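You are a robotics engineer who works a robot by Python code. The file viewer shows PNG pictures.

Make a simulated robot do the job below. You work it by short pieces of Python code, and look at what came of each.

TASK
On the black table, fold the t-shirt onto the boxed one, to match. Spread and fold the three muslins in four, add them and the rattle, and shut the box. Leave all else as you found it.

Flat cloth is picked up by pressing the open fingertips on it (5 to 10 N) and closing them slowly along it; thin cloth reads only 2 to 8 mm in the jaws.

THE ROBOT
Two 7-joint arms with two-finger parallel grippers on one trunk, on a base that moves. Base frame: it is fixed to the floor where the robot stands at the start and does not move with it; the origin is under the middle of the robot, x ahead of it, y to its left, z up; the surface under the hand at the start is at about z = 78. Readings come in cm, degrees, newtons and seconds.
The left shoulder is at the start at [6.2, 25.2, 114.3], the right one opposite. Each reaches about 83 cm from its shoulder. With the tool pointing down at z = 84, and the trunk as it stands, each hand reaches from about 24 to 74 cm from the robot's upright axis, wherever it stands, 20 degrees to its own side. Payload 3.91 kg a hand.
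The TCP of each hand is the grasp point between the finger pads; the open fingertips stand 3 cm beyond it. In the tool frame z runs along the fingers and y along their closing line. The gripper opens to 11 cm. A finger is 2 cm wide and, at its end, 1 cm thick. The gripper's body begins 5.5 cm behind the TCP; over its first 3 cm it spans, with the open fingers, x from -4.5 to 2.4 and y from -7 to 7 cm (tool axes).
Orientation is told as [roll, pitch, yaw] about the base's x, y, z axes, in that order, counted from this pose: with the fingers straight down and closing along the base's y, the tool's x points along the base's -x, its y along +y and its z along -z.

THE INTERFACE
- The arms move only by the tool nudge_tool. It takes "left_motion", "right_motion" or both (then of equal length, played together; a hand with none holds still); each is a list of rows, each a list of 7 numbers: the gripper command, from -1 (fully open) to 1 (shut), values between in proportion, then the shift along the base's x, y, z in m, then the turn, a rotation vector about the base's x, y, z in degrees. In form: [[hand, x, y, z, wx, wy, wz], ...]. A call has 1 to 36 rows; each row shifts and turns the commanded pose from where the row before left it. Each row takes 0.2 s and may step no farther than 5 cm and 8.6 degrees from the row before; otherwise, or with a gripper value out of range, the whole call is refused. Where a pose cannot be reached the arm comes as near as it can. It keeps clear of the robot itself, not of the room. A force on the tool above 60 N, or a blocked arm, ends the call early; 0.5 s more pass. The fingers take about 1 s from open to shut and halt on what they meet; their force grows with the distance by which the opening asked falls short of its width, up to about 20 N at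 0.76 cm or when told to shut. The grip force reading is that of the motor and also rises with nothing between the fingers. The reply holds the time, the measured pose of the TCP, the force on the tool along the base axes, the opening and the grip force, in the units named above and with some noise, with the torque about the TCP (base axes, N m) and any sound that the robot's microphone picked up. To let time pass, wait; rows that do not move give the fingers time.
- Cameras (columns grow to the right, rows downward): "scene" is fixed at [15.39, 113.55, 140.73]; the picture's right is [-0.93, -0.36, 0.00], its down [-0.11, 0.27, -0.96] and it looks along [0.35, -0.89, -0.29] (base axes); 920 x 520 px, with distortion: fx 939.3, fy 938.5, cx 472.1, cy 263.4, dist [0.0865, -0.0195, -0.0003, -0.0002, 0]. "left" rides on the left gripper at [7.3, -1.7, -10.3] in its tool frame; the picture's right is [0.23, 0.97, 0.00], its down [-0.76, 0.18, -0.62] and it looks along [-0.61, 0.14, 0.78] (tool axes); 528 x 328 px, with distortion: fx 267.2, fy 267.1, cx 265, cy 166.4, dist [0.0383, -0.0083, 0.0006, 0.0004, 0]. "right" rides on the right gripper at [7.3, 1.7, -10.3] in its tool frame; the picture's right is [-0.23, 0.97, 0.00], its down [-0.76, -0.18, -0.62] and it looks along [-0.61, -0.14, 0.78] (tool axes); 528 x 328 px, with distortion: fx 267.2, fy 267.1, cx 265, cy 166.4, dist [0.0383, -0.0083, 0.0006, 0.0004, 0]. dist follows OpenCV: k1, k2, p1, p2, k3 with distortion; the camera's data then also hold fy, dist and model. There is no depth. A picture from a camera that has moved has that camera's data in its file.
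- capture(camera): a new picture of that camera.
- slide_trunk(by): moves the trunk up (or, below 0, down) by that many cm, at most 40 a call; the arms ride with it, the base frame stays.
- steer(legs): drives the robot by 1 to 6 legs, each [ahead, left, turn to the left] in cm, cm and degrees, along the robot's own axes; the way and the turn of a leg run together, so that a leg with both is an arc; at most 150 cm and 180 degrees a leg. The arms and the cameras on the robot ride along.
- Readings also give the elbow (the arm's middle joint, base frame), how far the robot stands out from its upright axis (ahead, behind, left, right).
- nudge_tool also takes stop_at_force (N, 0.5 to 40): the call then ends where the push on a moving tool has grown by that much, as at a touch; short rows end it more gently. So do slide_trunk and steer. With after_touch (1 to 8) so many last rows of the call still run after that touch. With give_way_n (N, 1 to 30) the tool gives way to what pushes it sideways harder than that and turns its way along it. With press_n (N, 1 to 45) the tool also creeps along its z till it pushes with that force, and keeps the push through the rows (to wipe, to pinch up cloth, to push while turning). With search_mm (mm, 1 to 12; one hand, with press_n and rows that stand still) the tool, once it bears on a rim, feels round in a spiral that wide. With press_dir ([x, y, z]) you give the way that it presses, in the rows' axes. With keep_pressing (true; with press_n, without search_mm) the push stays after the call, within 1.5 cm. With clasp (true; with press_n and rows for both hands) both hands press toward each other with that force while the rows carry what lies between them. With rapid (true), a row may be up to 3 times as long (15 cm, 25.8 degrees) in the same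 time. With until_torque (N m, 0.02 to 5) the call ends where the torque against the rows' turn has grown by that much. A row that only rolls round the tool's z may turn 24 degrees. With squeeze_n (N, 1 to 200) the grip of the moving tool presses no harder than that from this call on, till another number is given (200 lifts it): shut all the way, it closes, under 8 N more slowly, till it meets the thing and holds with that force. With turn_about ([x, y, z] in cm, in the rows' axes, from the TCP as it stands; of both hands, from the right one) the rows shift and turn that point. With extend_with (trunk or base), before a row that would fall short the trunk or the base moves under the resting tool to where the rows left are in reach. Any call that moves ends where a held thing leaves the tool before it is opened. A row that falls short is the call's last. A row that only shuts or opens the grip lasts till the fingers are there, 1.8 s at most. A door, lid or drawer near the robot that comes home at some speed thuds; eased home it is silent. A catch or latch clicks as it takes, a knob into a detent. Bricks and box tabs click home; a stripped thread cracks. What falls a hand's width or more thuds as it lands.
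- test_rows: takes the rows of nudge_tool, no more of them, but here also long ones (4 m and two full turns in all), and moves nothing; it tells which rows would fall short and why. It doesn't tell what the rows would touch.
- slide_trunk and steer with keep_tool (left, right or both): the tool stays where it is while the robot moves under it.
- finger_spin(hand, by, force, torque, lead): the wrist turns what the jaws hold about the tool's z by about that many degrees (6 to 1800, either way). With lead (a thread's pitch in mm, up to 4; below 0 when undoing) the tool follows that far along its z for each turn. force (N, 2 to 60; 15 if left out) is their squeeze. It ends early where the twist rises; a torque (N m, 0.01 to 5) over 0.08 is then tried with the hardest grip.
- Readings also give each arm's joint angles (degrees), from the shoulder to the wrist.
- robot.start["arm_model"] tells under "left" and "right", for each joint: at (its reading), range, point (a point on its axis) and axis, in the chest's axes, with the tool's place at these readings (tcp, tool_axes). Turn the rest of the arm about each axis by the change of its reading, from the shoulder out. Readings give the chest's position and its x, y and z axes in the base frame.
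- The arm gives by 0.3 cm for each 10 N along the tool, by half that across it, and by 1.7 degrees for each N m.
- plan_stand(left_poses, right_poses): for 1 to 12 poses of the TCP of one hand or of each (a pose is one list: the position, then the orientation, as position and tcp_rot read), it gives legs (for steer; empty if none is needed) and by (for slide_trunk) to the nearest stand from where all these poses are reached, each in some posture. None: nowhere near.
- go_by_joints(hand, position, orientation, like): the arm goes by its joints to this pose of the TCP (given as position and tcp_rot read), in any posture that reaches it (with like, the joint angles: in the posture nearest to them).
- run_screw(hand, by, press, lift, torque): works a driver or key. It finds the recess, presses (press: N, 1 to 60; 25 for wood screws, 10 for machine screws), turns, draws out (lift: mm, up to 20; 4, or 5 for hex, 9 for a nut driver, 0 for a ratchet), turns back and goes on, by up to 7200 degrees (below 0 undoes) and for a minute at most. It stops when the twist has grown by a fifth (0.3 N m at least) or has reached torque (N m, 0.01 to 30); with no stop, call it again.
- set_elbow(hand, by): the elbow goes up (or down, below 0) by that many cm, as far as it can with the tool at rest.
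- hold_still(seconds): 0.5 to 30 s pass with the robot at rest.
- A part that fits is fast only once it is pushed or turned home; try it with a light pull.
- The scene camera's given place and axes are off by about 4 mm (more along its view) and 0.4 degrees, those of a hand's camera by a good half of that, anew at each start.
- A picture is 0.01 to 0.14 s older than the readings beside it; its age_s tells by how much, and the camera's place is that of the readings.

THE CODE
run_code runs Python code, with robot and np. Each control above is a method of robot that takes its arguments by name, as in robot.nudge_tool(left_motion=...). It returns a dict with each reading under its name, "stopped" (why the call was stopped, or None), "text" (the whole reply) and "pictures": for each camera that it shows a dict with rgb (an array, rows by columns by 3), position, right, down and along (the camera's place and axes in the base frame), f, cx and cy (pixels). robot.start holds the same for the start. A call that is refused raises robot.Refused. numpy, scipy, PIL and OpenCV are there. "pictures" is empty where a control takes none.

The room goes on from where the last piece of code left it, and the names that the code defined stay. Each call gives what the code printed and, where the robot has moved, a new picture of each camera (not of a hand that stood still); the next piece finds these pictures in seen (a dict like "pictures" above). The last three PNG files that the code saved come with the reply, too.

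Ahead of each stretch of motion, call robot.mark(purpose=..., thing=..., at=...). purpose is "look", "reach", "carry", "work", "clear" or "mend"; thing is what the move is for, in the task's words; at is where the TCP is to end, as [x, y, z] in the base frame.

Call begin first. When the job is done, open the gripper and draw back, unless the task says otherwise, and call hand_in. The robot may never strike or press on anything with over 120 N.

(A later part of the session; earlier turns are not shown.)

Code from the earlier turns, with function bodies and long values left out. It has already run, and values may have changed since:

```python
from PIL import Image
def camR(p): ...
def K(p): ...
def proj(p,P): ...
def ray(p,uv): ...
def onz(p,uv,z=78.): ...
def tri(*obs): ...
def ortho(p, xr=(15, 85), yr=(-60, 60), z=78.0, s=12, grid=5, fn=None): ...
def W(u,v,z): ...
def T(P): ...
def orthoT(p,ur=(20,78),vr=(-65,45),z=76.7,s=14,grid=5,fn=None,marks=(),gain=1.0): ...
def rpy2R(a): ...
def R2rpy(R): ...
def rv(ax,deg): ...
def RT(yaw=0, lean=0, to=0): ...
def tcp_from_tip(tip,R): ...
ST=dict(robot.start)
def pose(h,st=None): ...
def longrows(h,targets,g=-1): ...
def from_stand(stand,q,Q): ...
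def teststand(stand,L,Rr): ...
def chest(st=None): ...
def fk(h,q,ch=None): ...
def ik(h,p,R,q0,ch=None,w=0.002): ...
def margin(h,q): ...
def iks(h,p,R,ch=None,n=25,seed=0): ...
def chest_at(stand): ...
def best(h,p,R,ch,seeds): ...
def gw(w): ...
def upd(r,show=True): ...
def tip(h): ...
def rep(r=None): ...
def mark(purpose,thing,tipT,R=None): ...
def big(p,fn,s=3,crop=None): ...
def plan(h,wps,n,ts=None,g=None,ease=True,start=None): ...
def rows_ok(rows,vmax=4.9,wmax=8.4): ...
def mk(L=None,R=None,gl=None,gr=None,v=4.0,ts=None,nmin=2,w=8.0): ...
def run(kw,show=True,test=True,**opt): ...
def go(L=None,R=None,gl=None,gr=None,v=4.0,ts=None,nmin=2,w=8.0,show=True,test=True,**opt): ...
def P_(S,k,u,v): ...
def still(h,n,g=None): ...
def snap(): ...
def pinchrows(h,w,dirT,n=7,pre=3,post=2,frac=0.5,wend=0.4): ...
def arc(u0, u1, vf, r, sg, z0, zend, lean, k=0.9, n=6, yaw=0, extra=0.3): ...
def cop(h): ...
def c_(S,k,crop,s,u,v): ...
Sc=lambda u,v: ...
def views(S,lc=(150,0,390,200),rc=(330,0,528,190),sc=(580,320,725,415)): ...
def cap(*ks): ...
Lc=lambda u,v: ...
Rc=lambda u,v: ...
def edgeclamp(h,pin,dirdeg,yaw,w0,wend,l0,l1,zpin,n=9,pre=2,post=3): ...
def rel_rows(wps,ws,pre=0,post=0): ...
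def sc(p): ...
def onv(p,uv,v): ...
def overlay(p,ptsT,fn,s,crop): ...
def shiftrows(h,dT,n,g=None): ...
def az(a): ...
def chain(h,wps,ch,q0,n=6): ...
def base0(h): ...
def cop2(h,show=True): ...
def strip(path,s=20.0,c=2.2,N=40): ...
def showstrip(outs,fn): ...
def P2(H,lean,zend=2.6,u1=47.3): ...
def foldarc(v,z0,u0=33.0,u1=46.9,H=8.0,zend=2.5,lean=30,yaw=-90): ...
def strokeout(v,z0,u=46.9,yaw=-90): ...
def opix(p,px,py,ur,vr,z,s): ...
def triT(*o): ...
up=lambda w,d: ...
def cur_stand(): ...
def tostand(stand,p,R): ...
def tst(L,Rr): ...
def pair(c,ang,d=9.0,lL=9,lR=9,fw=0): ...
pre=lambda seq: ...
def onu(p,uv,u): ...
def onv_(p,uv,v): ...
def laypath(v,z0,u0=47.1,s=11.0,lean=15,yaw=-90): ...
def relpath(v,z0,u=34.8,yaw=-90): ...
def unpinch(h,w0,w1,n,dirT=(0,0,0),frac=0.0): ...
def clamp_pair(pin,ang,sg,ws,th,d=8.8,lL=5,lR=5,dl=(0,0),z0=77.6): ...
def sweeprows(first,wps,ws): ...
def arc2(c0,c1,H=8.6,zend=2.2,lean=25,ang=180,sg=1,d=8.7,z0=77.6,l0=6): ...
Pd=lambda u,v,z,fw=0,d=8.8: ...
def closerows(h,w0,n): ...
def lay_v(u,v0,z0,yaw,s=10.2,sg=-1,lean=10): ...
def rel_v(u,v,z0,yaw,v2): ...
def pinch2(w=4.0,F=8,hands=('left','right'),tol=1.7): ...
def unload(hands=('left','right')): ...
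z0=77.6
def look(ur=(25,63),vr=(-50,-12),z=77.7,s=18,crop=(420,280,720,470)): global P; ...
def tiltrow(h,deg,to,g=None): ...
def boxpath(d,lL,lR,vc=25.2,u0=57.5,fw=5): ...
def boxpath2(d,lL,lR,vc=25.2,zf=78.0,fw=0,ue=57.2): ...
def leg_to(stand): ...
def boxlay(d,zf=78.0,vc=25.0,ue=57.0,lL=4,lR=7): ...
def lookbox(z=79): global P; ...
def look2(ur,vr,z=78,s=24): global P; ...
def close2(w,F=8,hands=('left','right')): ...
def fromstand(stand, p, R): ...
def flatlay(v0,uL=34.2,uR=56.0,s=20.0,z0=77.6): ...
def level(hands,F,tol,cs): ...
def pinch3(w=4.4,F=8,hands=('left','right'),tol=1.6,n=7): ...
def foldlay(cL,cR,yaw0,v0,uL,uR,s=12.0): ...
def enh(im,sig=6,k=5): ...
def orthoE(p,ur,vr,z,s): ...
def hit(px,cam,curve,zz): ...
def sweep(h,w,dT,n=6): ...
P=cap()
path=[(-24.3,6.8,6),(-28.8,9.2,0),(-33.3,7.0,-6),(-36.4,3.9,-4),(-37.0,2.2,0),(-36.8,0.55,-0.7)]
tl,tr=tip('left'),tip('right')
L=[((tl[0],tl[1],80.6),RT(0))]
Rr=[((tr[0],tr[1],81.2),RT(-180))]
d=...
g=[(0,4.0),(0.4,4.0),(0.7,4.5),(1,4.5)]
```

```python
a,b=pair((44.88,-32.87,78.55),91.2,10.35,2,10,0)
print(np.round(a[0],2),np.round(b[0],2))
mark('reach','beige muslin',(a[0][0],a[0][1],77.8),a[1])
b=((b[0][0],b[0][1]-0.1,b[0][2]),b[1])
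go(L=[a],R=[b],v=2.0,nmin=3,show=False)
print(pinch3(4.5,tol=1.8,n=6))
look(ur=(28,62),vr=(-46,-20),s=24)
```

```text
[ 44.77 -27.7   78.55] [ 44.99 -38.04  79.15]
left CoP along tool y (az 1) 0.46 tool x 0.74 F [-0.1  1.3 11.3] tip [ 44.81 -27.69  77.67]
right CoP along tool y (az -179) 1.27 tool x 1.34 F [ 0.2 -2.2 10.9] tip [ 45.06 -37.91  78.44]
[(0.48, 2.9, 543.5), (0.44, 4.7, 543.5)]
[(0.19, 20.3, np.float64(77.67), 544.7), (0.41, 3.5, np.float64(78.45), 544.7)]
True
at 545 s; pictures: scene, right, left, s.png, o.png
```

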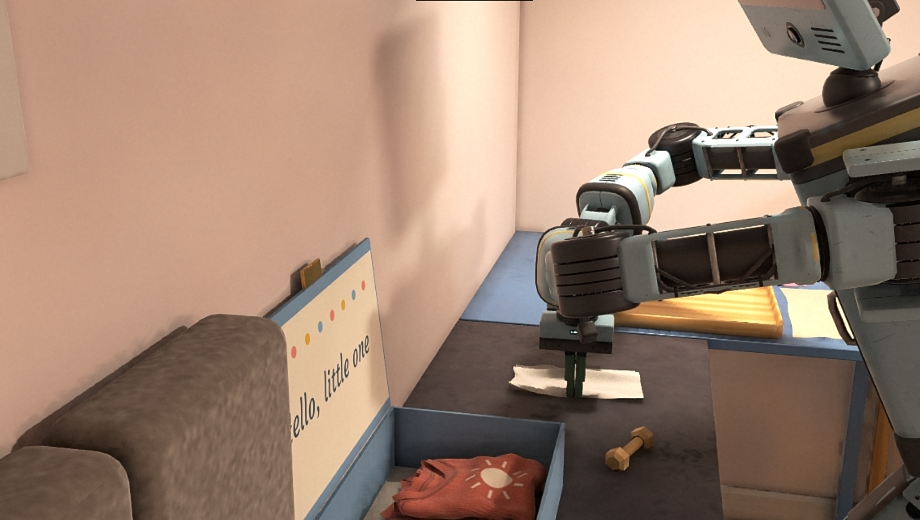

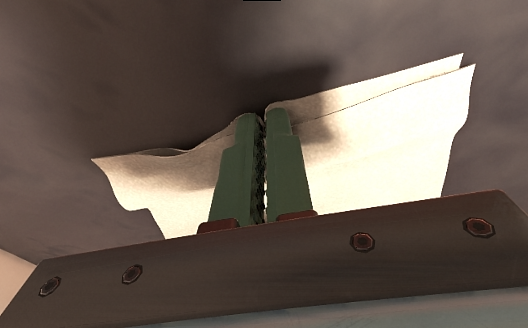

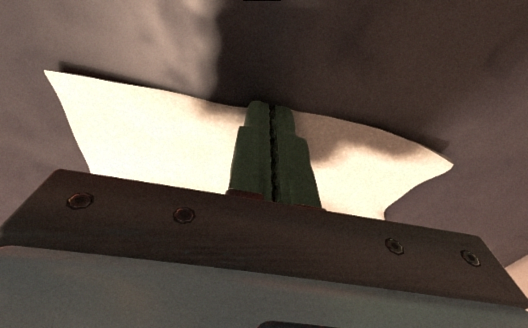

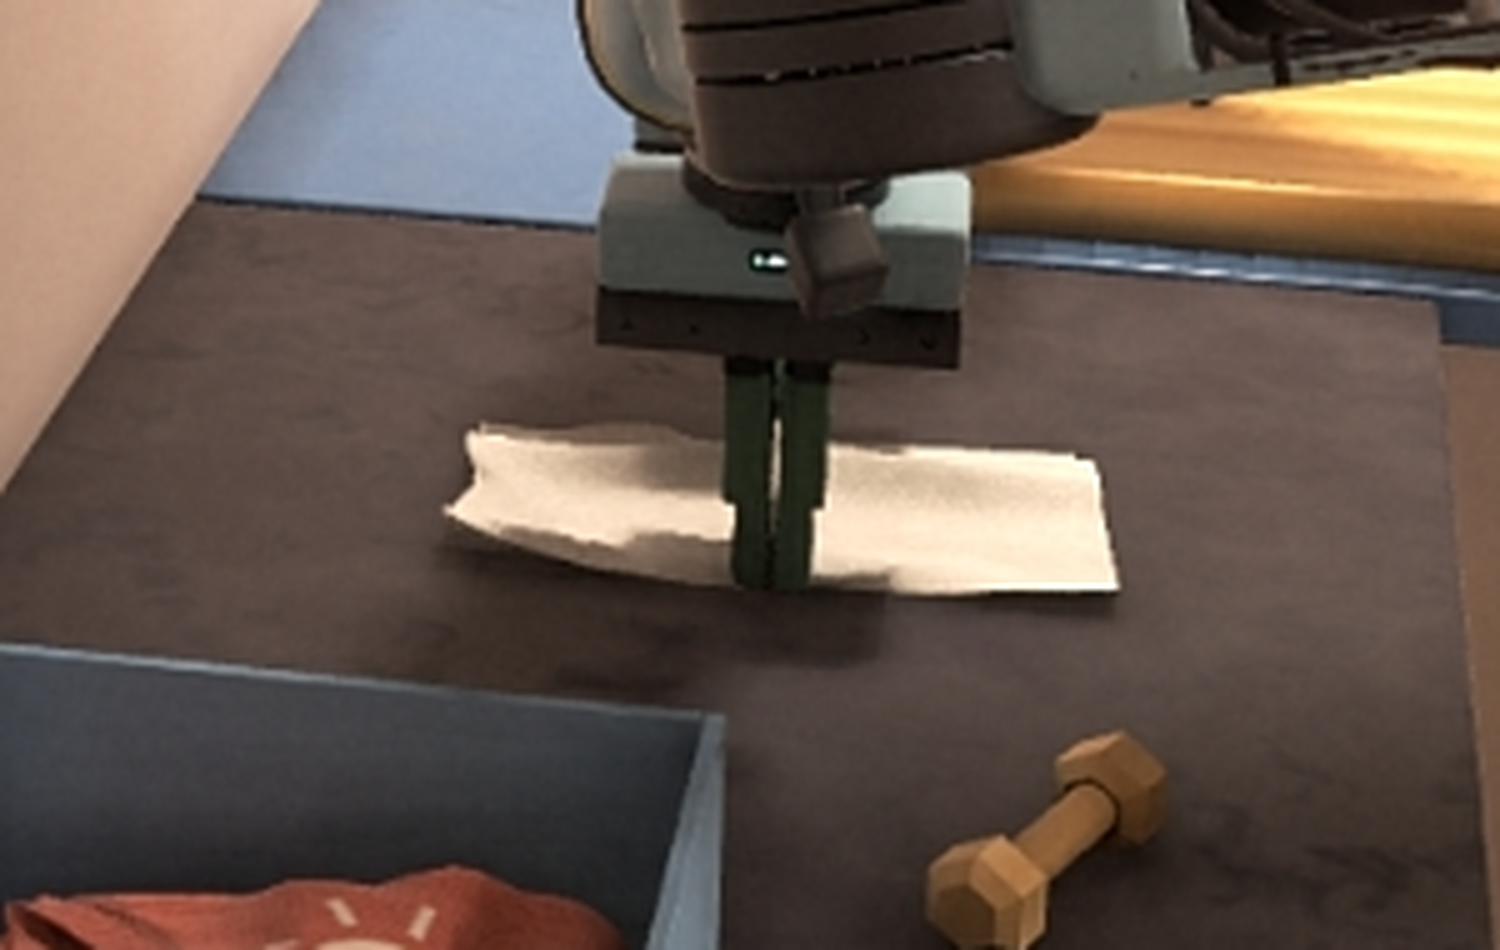

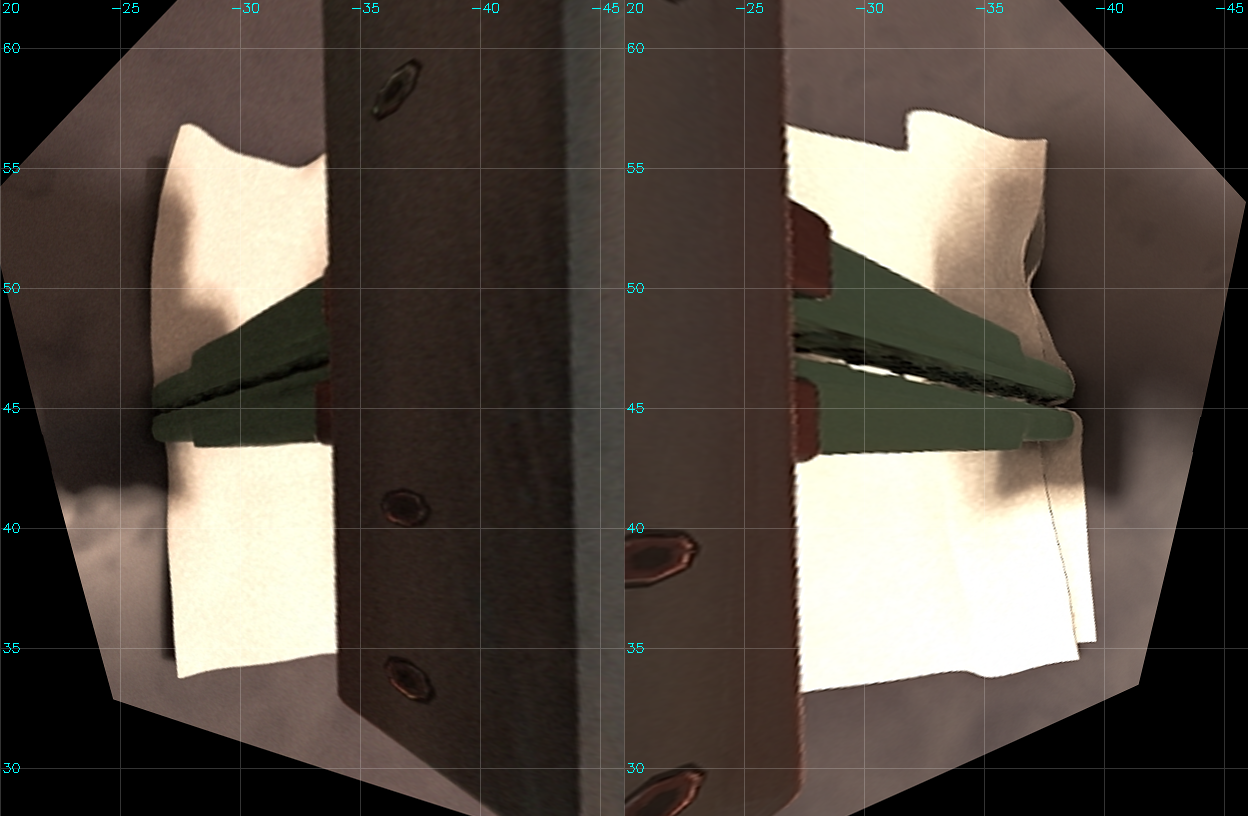

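```python
print(ST['right_force'])
unload(('right',))
if ST['right_gripper_force']>12 and ST['right_opening']>0.1:
    ps=[pair((44.9,-32.8,z),91.2,d,lL,lR,0) for z,d,lL,lR in [(82,10.1,2,10),(90,10.2,3,8),(100,10.2,4,6)]]
    mark('work','beige muslin',ps[-1][0][0],ps[-1][0][1])
    go(L=[p[0] for p in ps],R=[p[1] for p in ps],v=2.6)
P=cap(); big(P['scene'],'s.png',5,(450,200,700,420)); big(P['left'],'l.png',2); big(P['right'],'r.png',2)
```

```text
[-1.1, 2.1, 1.7]
[(0.41, 3.8, np.float64(78.71), 545.6)]
at 546 s; pictures: scene, s.png, l.png, r.png
```

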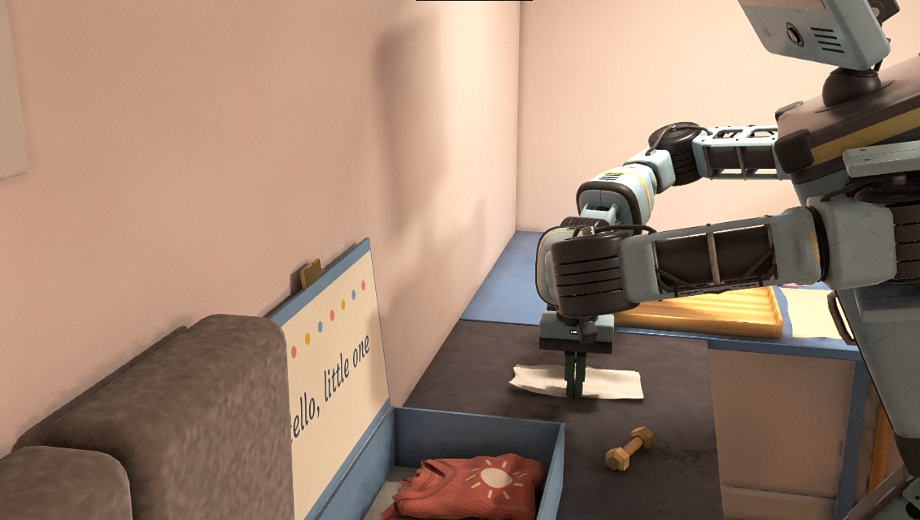

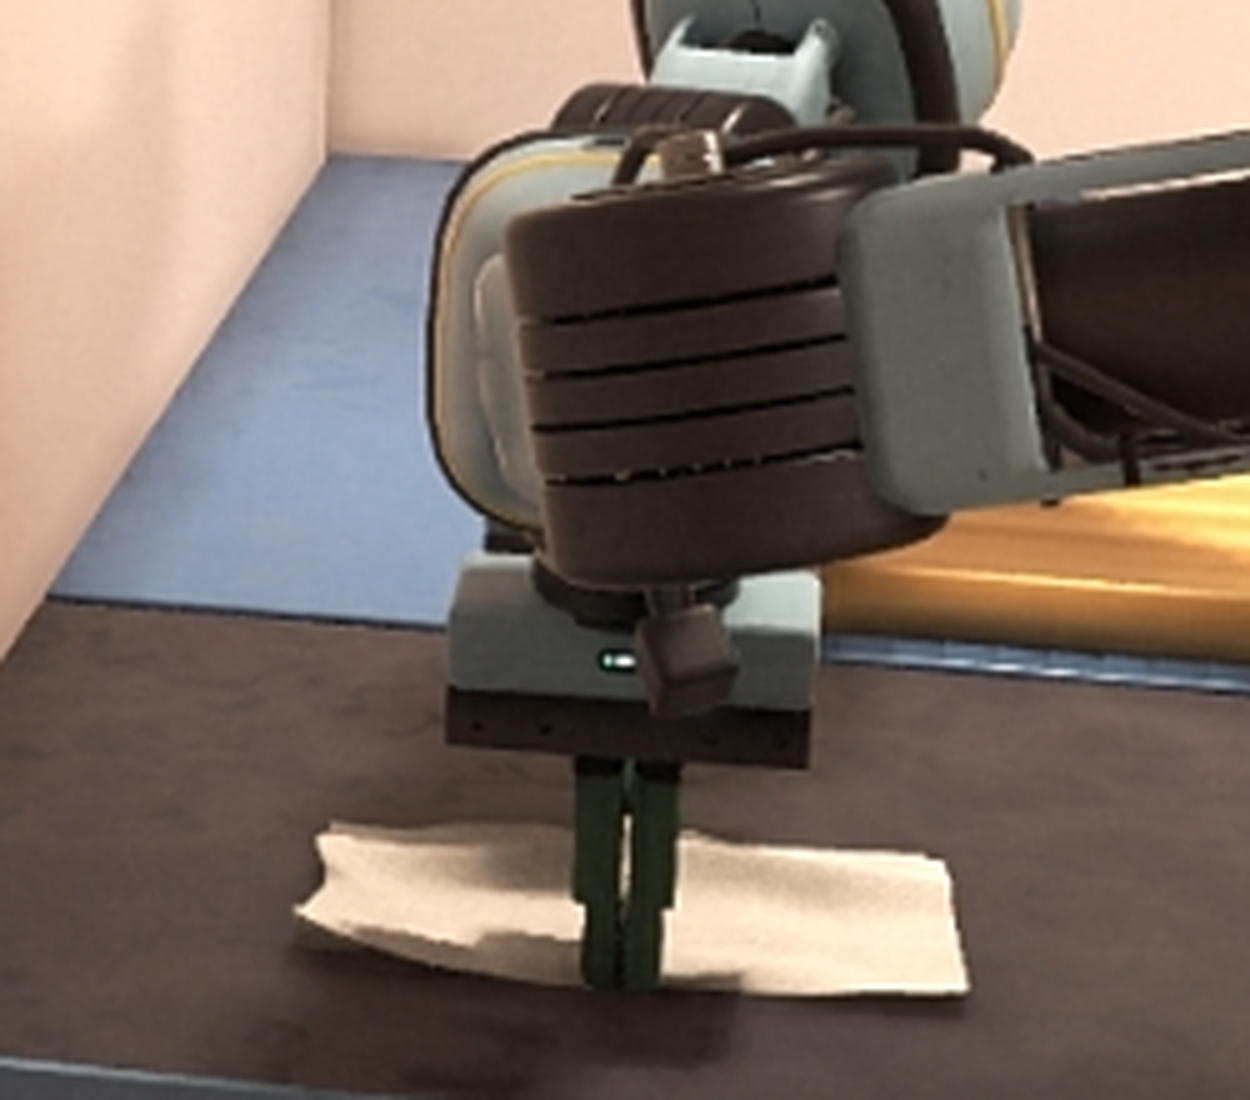

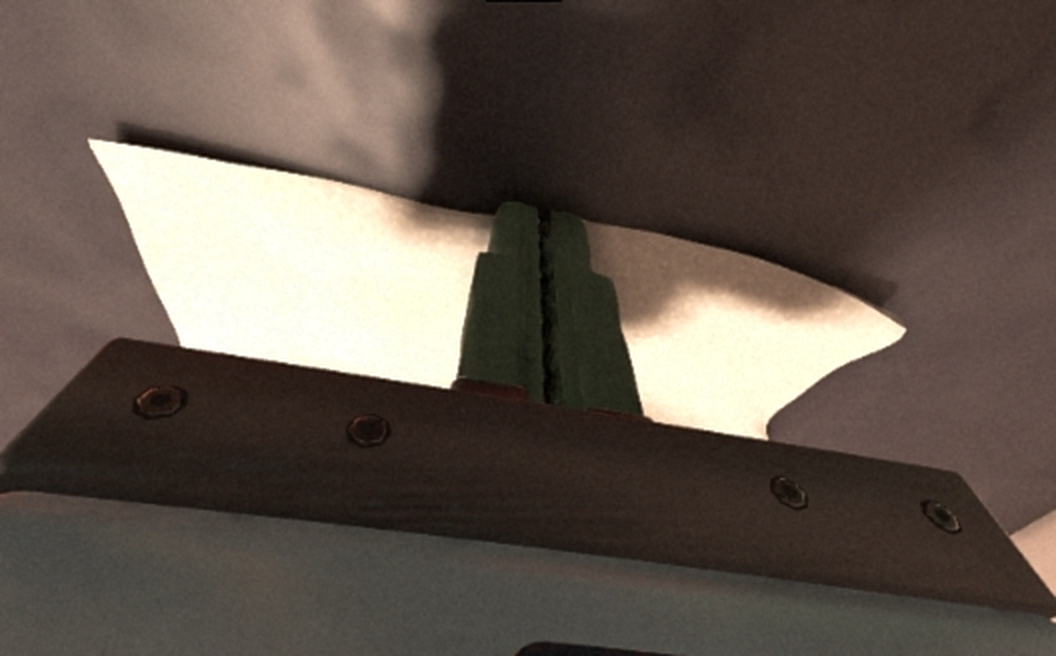

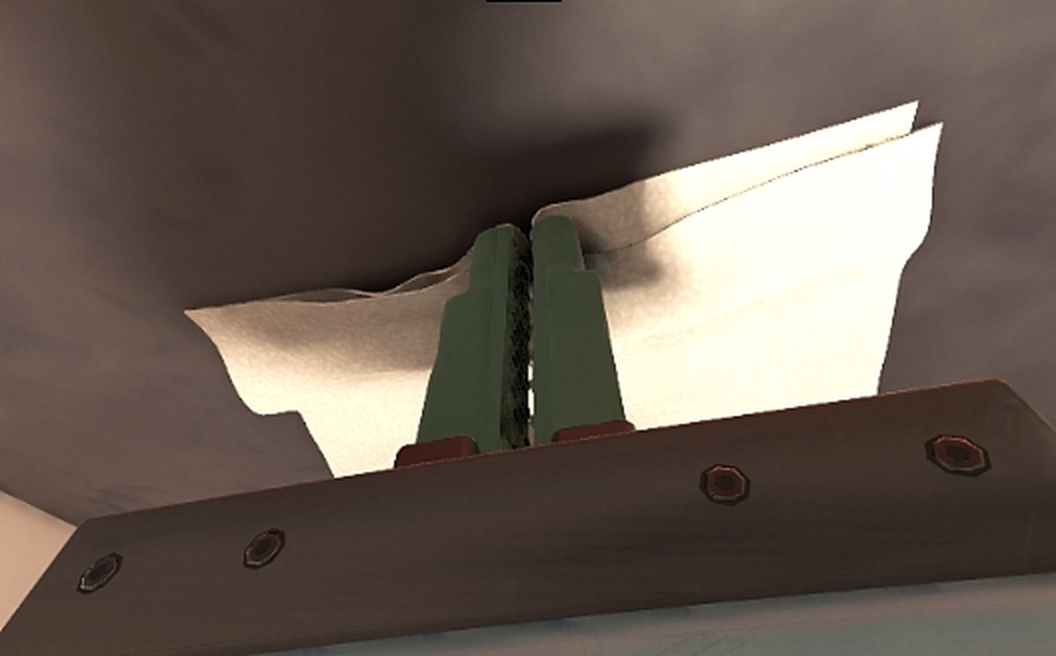

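```python
print(ST['text'])
run({'right_motion':[[1.,0,0,0,0,0,0] for _ in range(3)]},test=False,squeeze_n=200)
```

```text
time: 545.6
left_position: [48.89, -19.37, 80.67]
left_tcp_rot: [0.2, -2.1, -78.7]
left_force: [0.0, -1.9, 2.0]
left_mean force: [0.01, -1.75, 2.07]
left_moment: [-0.02, -0.08, 0.01]
left_opening: 0.19
left_gripper_force: 20.0
left_joint angles: [104.7, 12.9, -101.8, 92.2, 78.0, -74.3, -0.7]
left_elbow: [39.62, 9.72, 107.5]
right_position: [51.04, -30.02, 81.67]
right_tcp_rot: [0.0, -9.5, 101.0]
right_force: [-0.9, 1.6, -0.8]
right_mean force: [-0.94, 1.65, -0.68]
right_moment: [0.0, -0.07, -0.03]
right_opening: 0.41
right_gripper_force: 3.8
right_joint angles: [110.1, 31.9, -107.0, 101.3, -94.6, 62.9, 152.8]
right_elbow: [41.61, -60.42, 110.59]
right joints allow a turn about the tool's z of: [20.0, -320.0]
trunk travel left (down, up): [-40.9, 10.5]
robot x, y, heading: [2.97, -22.56, 4.0]
stands out: [53.0, 29.0, 36.0, 48.0]
chest position: [7.58, -22.31, 115.44]
chest axes: [[0.8971, 0.0612, -0.4375], [-0.068, 0.9977, 0.0], [0.4365, 0.0297, 0.8992]]
  > right joints allow a turn about the tool's z of: [20.0, -320.0]
 t=546.3 left: tip [ 44.8  -27.68  77.67] rot [0.2, -2.1, -78.7] F [0.3, -2.1, 2.5] open 0.19 gf 20.2 q [105, 13, -102, 92, 78, -74, -1] el [ 41.   3. 108.]
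 t=546.3 right: tip [ 45.04 -37.92  78.7 ] rot [0.0, -9.5, 101.0] F [-1.0, 1.6, -0.7] open 0.41 gf 4.0 q [110, 32, -107, 101, -95, 63, 153] el [ 30. -67. 111.]
at 546 s; pictures: scene
```

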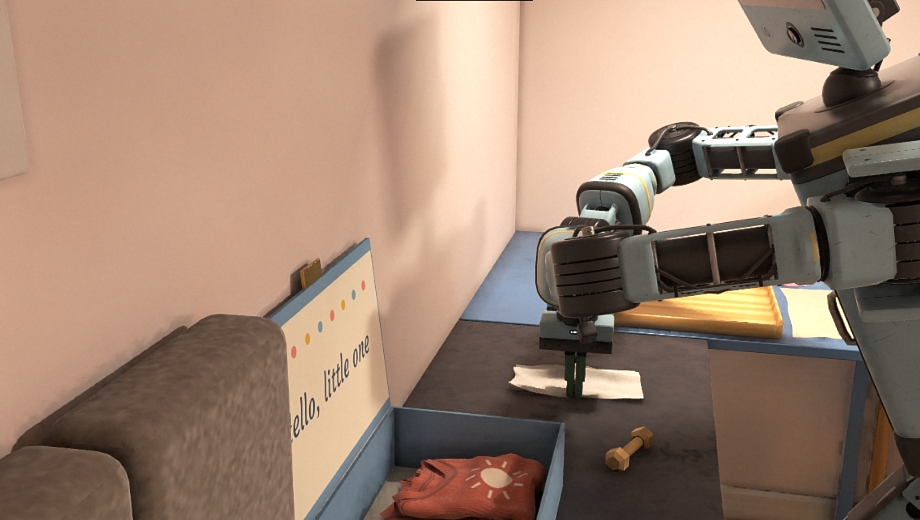

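```python
ps=[pair((44.9,-32.8,z),91.2,d,lL,lR,0) for z,d,lL,lR in [(82,10.1,2,9),(90,10.2,3,8),(100,10.2,4,6)]]
mark('work','beige muslin',ps[-1][0][0],ps[-1][0][1])
go(L=[p[0] for p in ps],R=[p[1] for p in ps],v=2.4)
P=cap(); big(P['scene'],'s.png',5,(450,200,700,420)); big(P['left'],'l.png',2); big(P['right'],'r.png',2)
```

```text
> left joints allow a turn about the tool's z of: [170.0, -210.0]
  > right joints allow a turn about the tool's z of: [20.0, -320.0]
 t=549.2 left: tip [ 44.8  -27.73  99.88] rot [-0.3, -3.5, -78.4] F [-0.5, -0.5, -0.2] open 0.19 gf 19.9 q [123, 16, -86, 97, 98, -91, 0] el [ 41.   4. 119.]
 t=549.2 right: tip [ 44.98 -37.99 100.66] rot [0.1, -6.1, 101.0] F [-0.9, 0.7, -0.8] open 0.39 gf 4.2 q [130, 33, -95, 105, -75, 85, 154] el [ 30. -67. 122.]
at 549 s; pictures: scene, right, left, s.png, l.png, r.png
```

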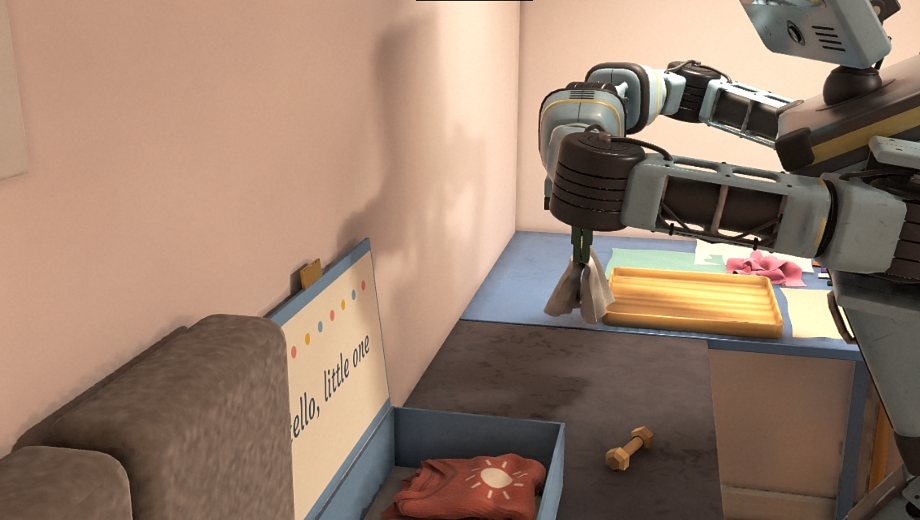

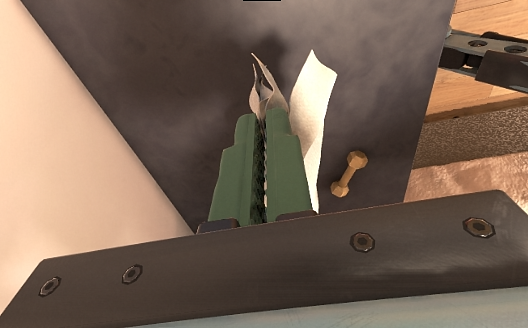

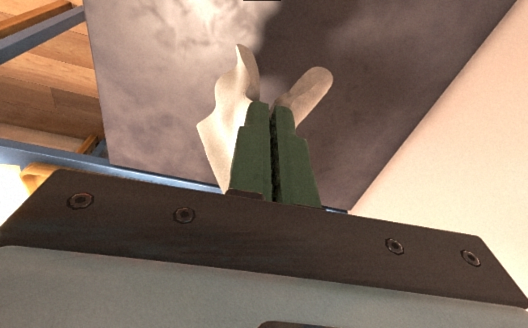

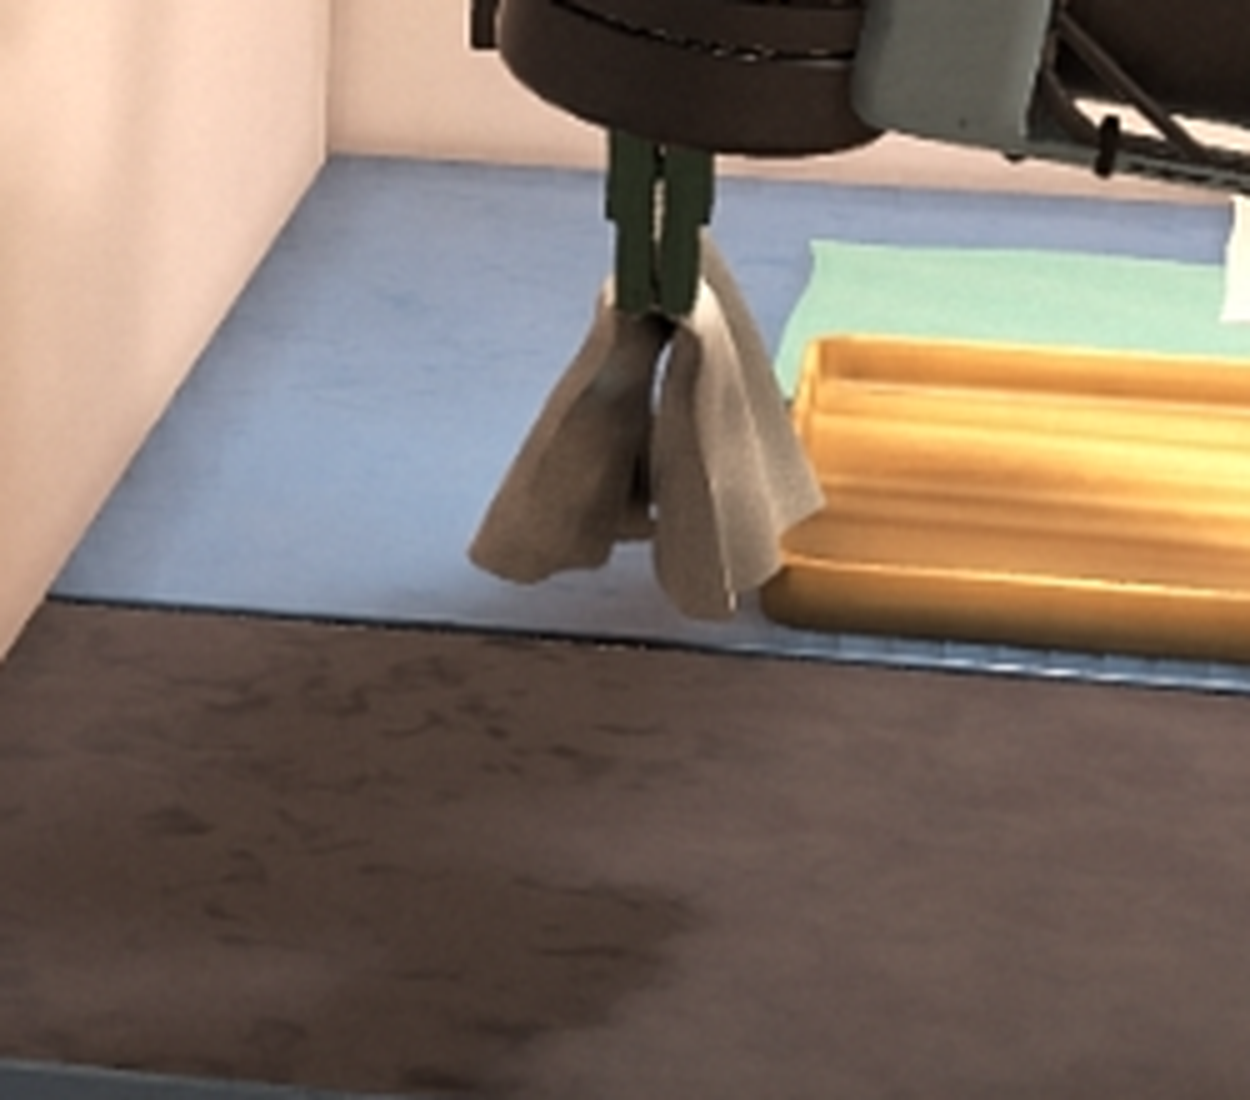

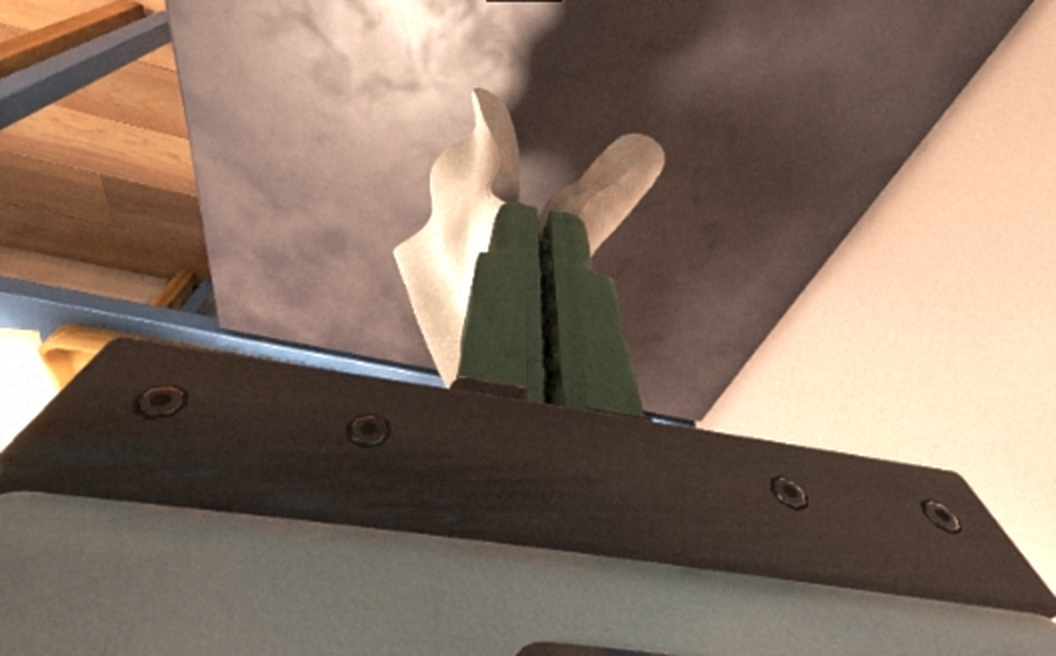

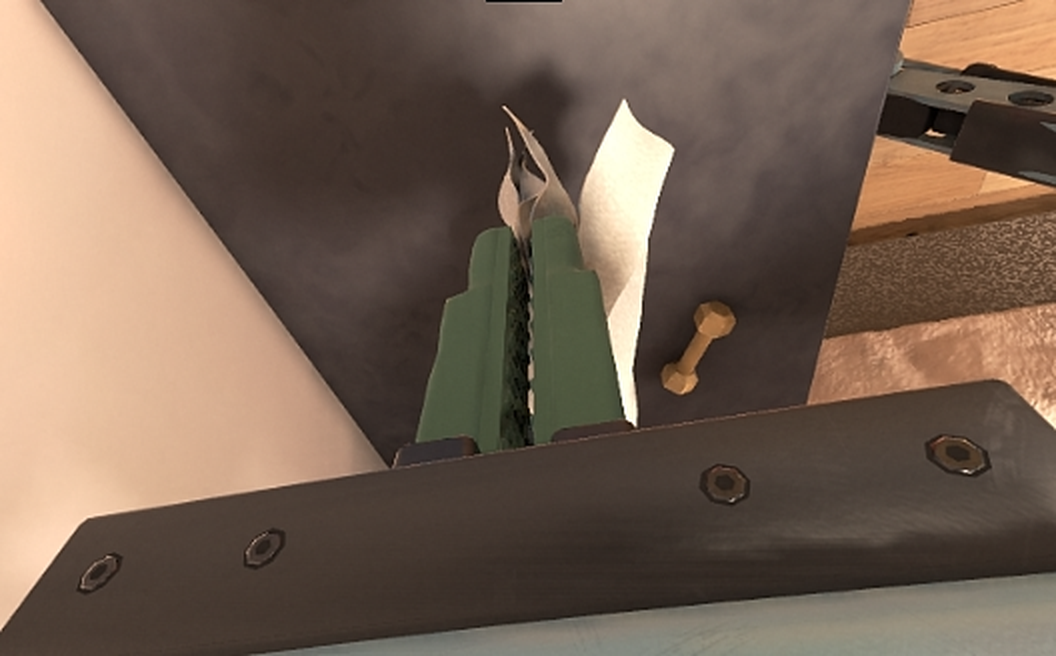

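```python
import inspect
print(tip('left'),tip('right'),cur_stand())
```

```text
[ 44.79626685 -27.73267268  99.87563665] [ 44.98118723 -37.98605923 100.65699071] (np.float64(-0.9926238617196902), np.float64(-22.732997995626196), 4.0)
at 549 s; pictures: none, as the robot has not moved
```

```python
P=cap(); big(P['scene'],'s.png',3,(330,200,760,520)); big(P['left'],'l.png',2); big(P['right'],'r.png',2)
```

```text
at 549 s; pictures: s.png, l.png, r.png
```

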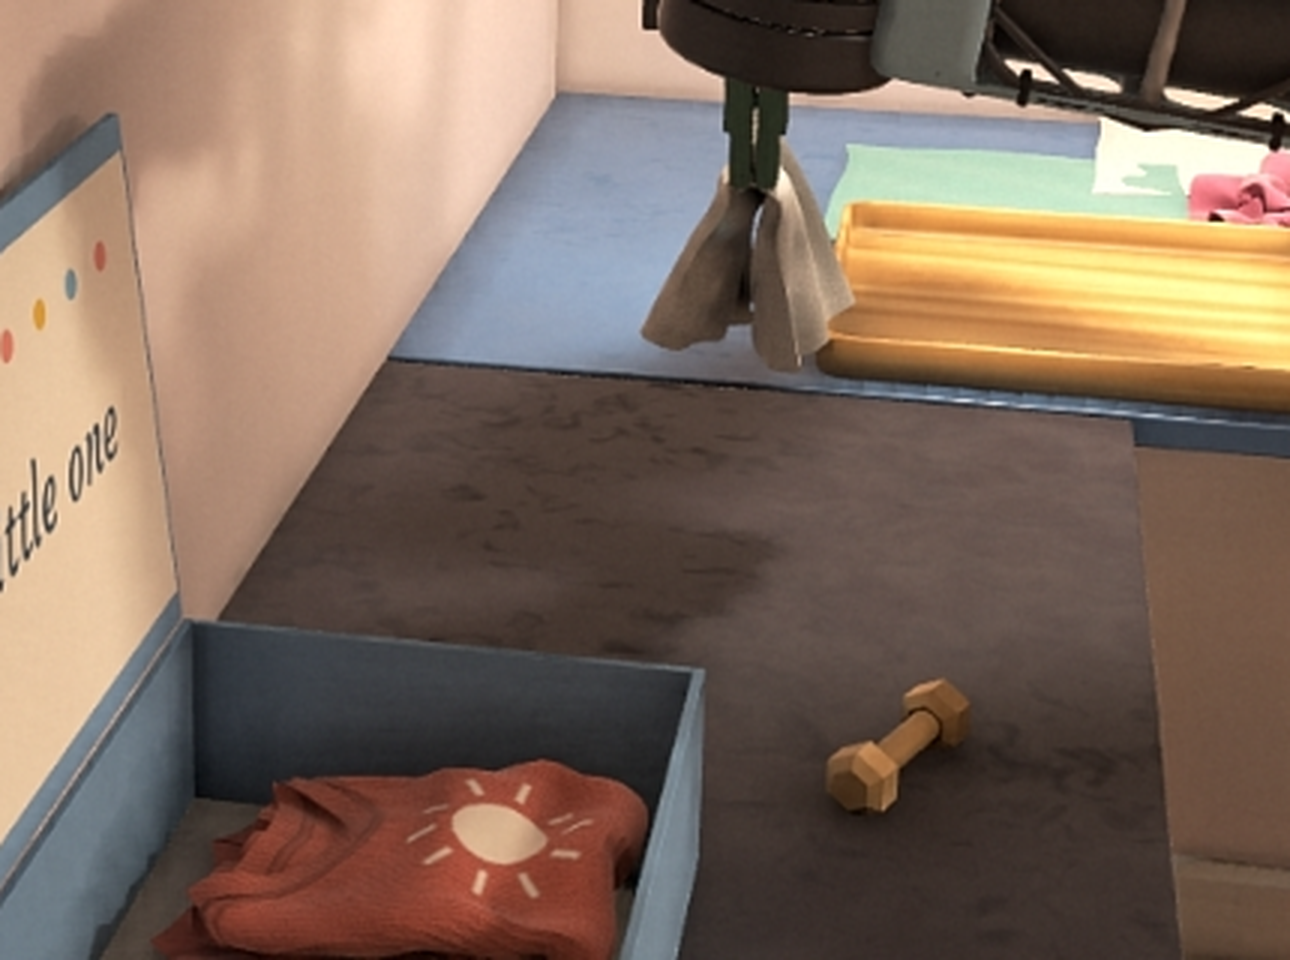

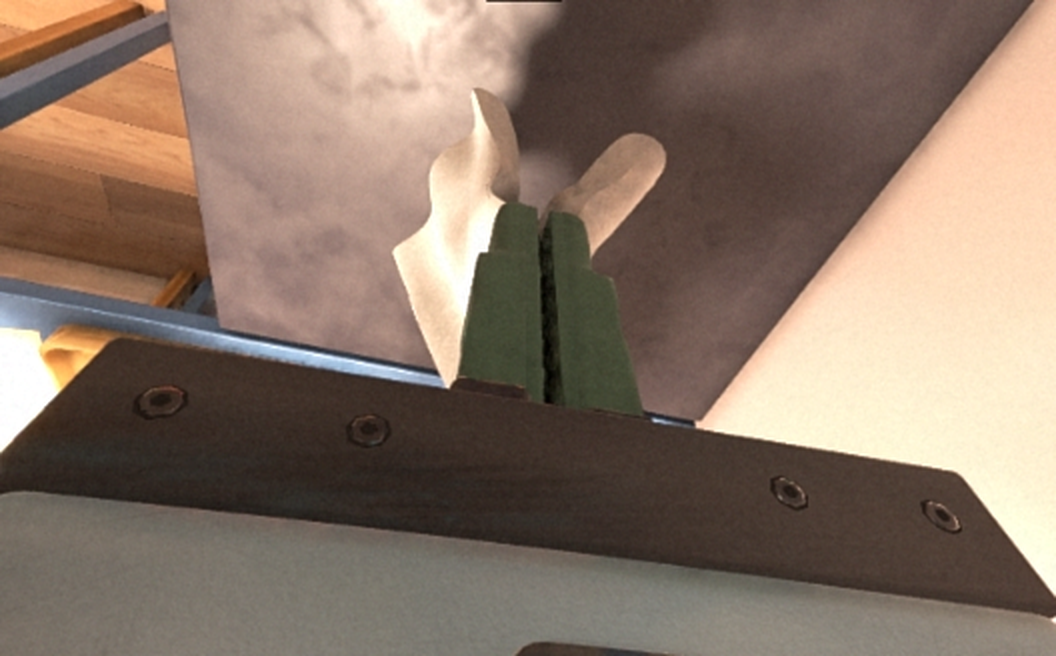

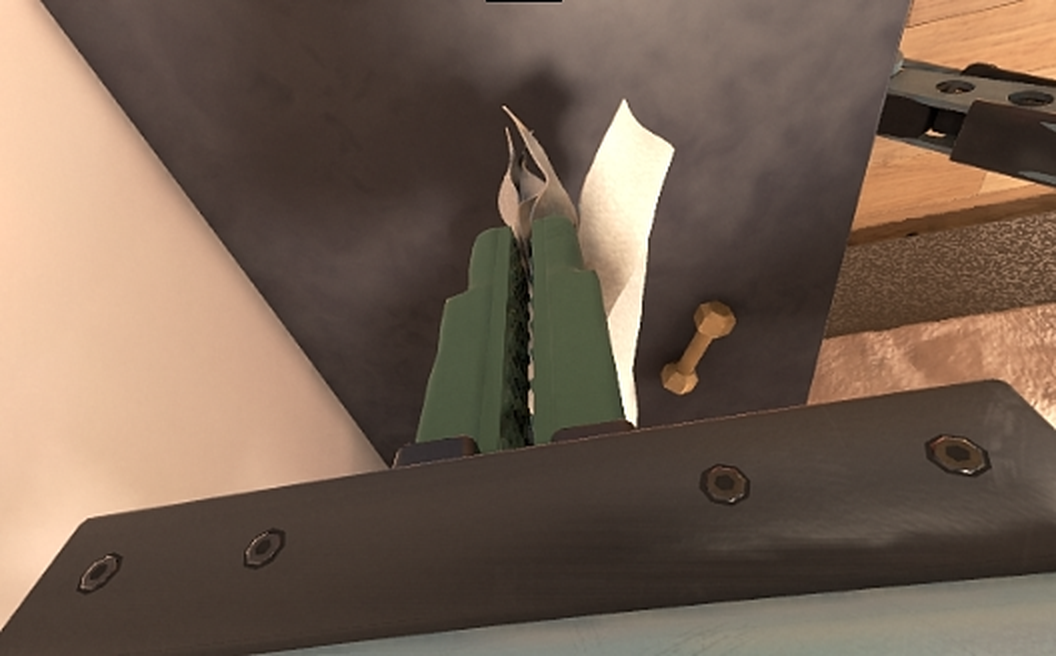

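```python
BS=(-1.5,3,22)
def boxlay2(d,zf,vc=25.0,ue=57.0,lL=4,lR=7,u0=37.8):
    ps=[pair((u0+0.6,vc-4,99),98,d,lL,5,0), pair((u0,vc-0.5,94.4),93,d,lL,6,0)]
    ps+=[pair((u,vc,z),90,d,lL,lR,f) for u,z,f in [(42.5,92.6,0),(46.8,90.6,-1),(50.5,max(86.4,zf+6.5),-3),(54,zf+4.2,-5),(ue,zf+2.0,-6)]]
    return [p[0] for p in ps],[p[1] for p in ps]
L,Rr=boxlay2(10.2,79.8)
print(tst([tostand(BS,*x) for x in L],[tostand(BS,*x) for x in Rr]))
print(leg_to(BS))
```

```text
every row is in reach
[0.8, 25.8, 18.0]
at 549 s; pictures: scene
```

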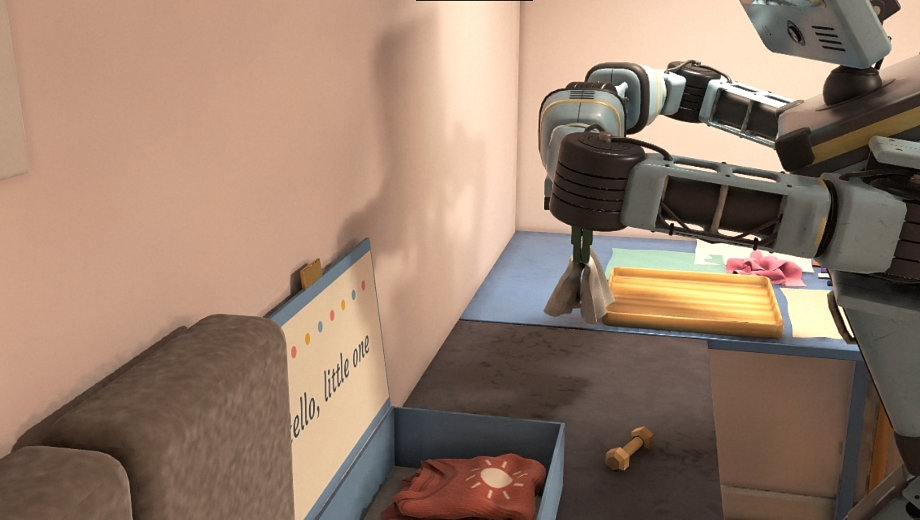

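```python
mark('carry','beige muslin',(57,25,81.8))
upd(robot.steer(legs=[leg_to(BS)]))
print(cur_stand(),tip('left'),tip('right'))
L,Rr=boxlay2(10.2,79.8)
print(tst(L,Rr))
```

```text
t=552.6 left: tip [43.49 12.2  99.88] rot [-0.3, -3.5, -60.3] F [-0.1, -0.8, -0.1] open 0.19 gf 19.4 q [123, 16, -86, 97, 98, -91, 0] el [ 30.  41. 119.]
 t=552.6 right: tip [ 46.86   2.52 100.66] rot [0.1, -6.1, 119.2] F [-1.0, 0.4, -0.6] open 0.39 gf 3.4 q [130, 33, -95, 105, -75, 85, 154] el [ 41. -30. 122.]
(np.float64(-1.4914881619234759), np.float64(2.9437158597327513), 22.2) [43.48576571 12.19721261 99.87563665] [ 46.85886908   2.51700769 100.65699071]
every row is in reach
at 553 s; pictures: scene, right, left
```

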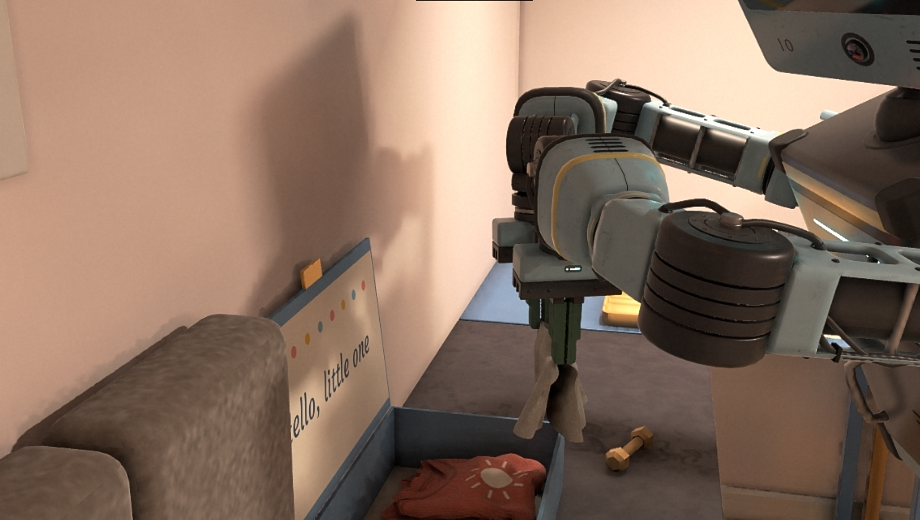

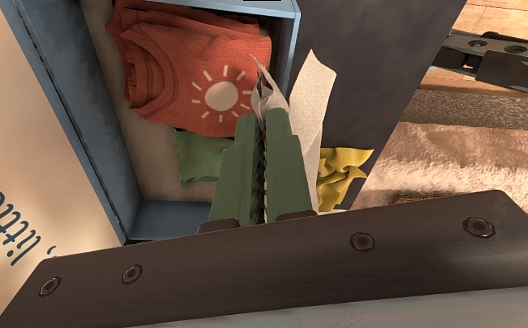

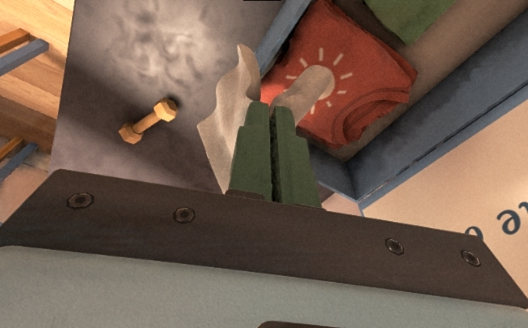

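```python
mark('carry','beige muslin',(57,25,81.8))
go(L,Rr,v=2.8)
lookbox(80.5)
```

```text
> left joints allow a turn about the tool's z of: [100.0, -240.0]
  > right joints allow a turn about the tool's z of: [30.0, -310.0]
 t=557.7 left: tip [56.98 30.04 81.81] rot [-5.8, -4.1, -79.7] F [-0.3, -0.7, -0.1] open 0.19 gf 19.9 q [105, 14, -90, 48, 90, -85, -68] el [ 30.  40. 109.]
 t=557.7 right: tip [56.97 19.88 82.48] rot [6.0, -7.0, 99.5] F [-1.0, 0.2, -0.2] open 0.37 gf 3.5 q [114, -12, -121, 32, -55, 71, 140] el [ 39.  -5. 112.]
at 558 s; pictures: scene, right, left, s.png, o.png
```

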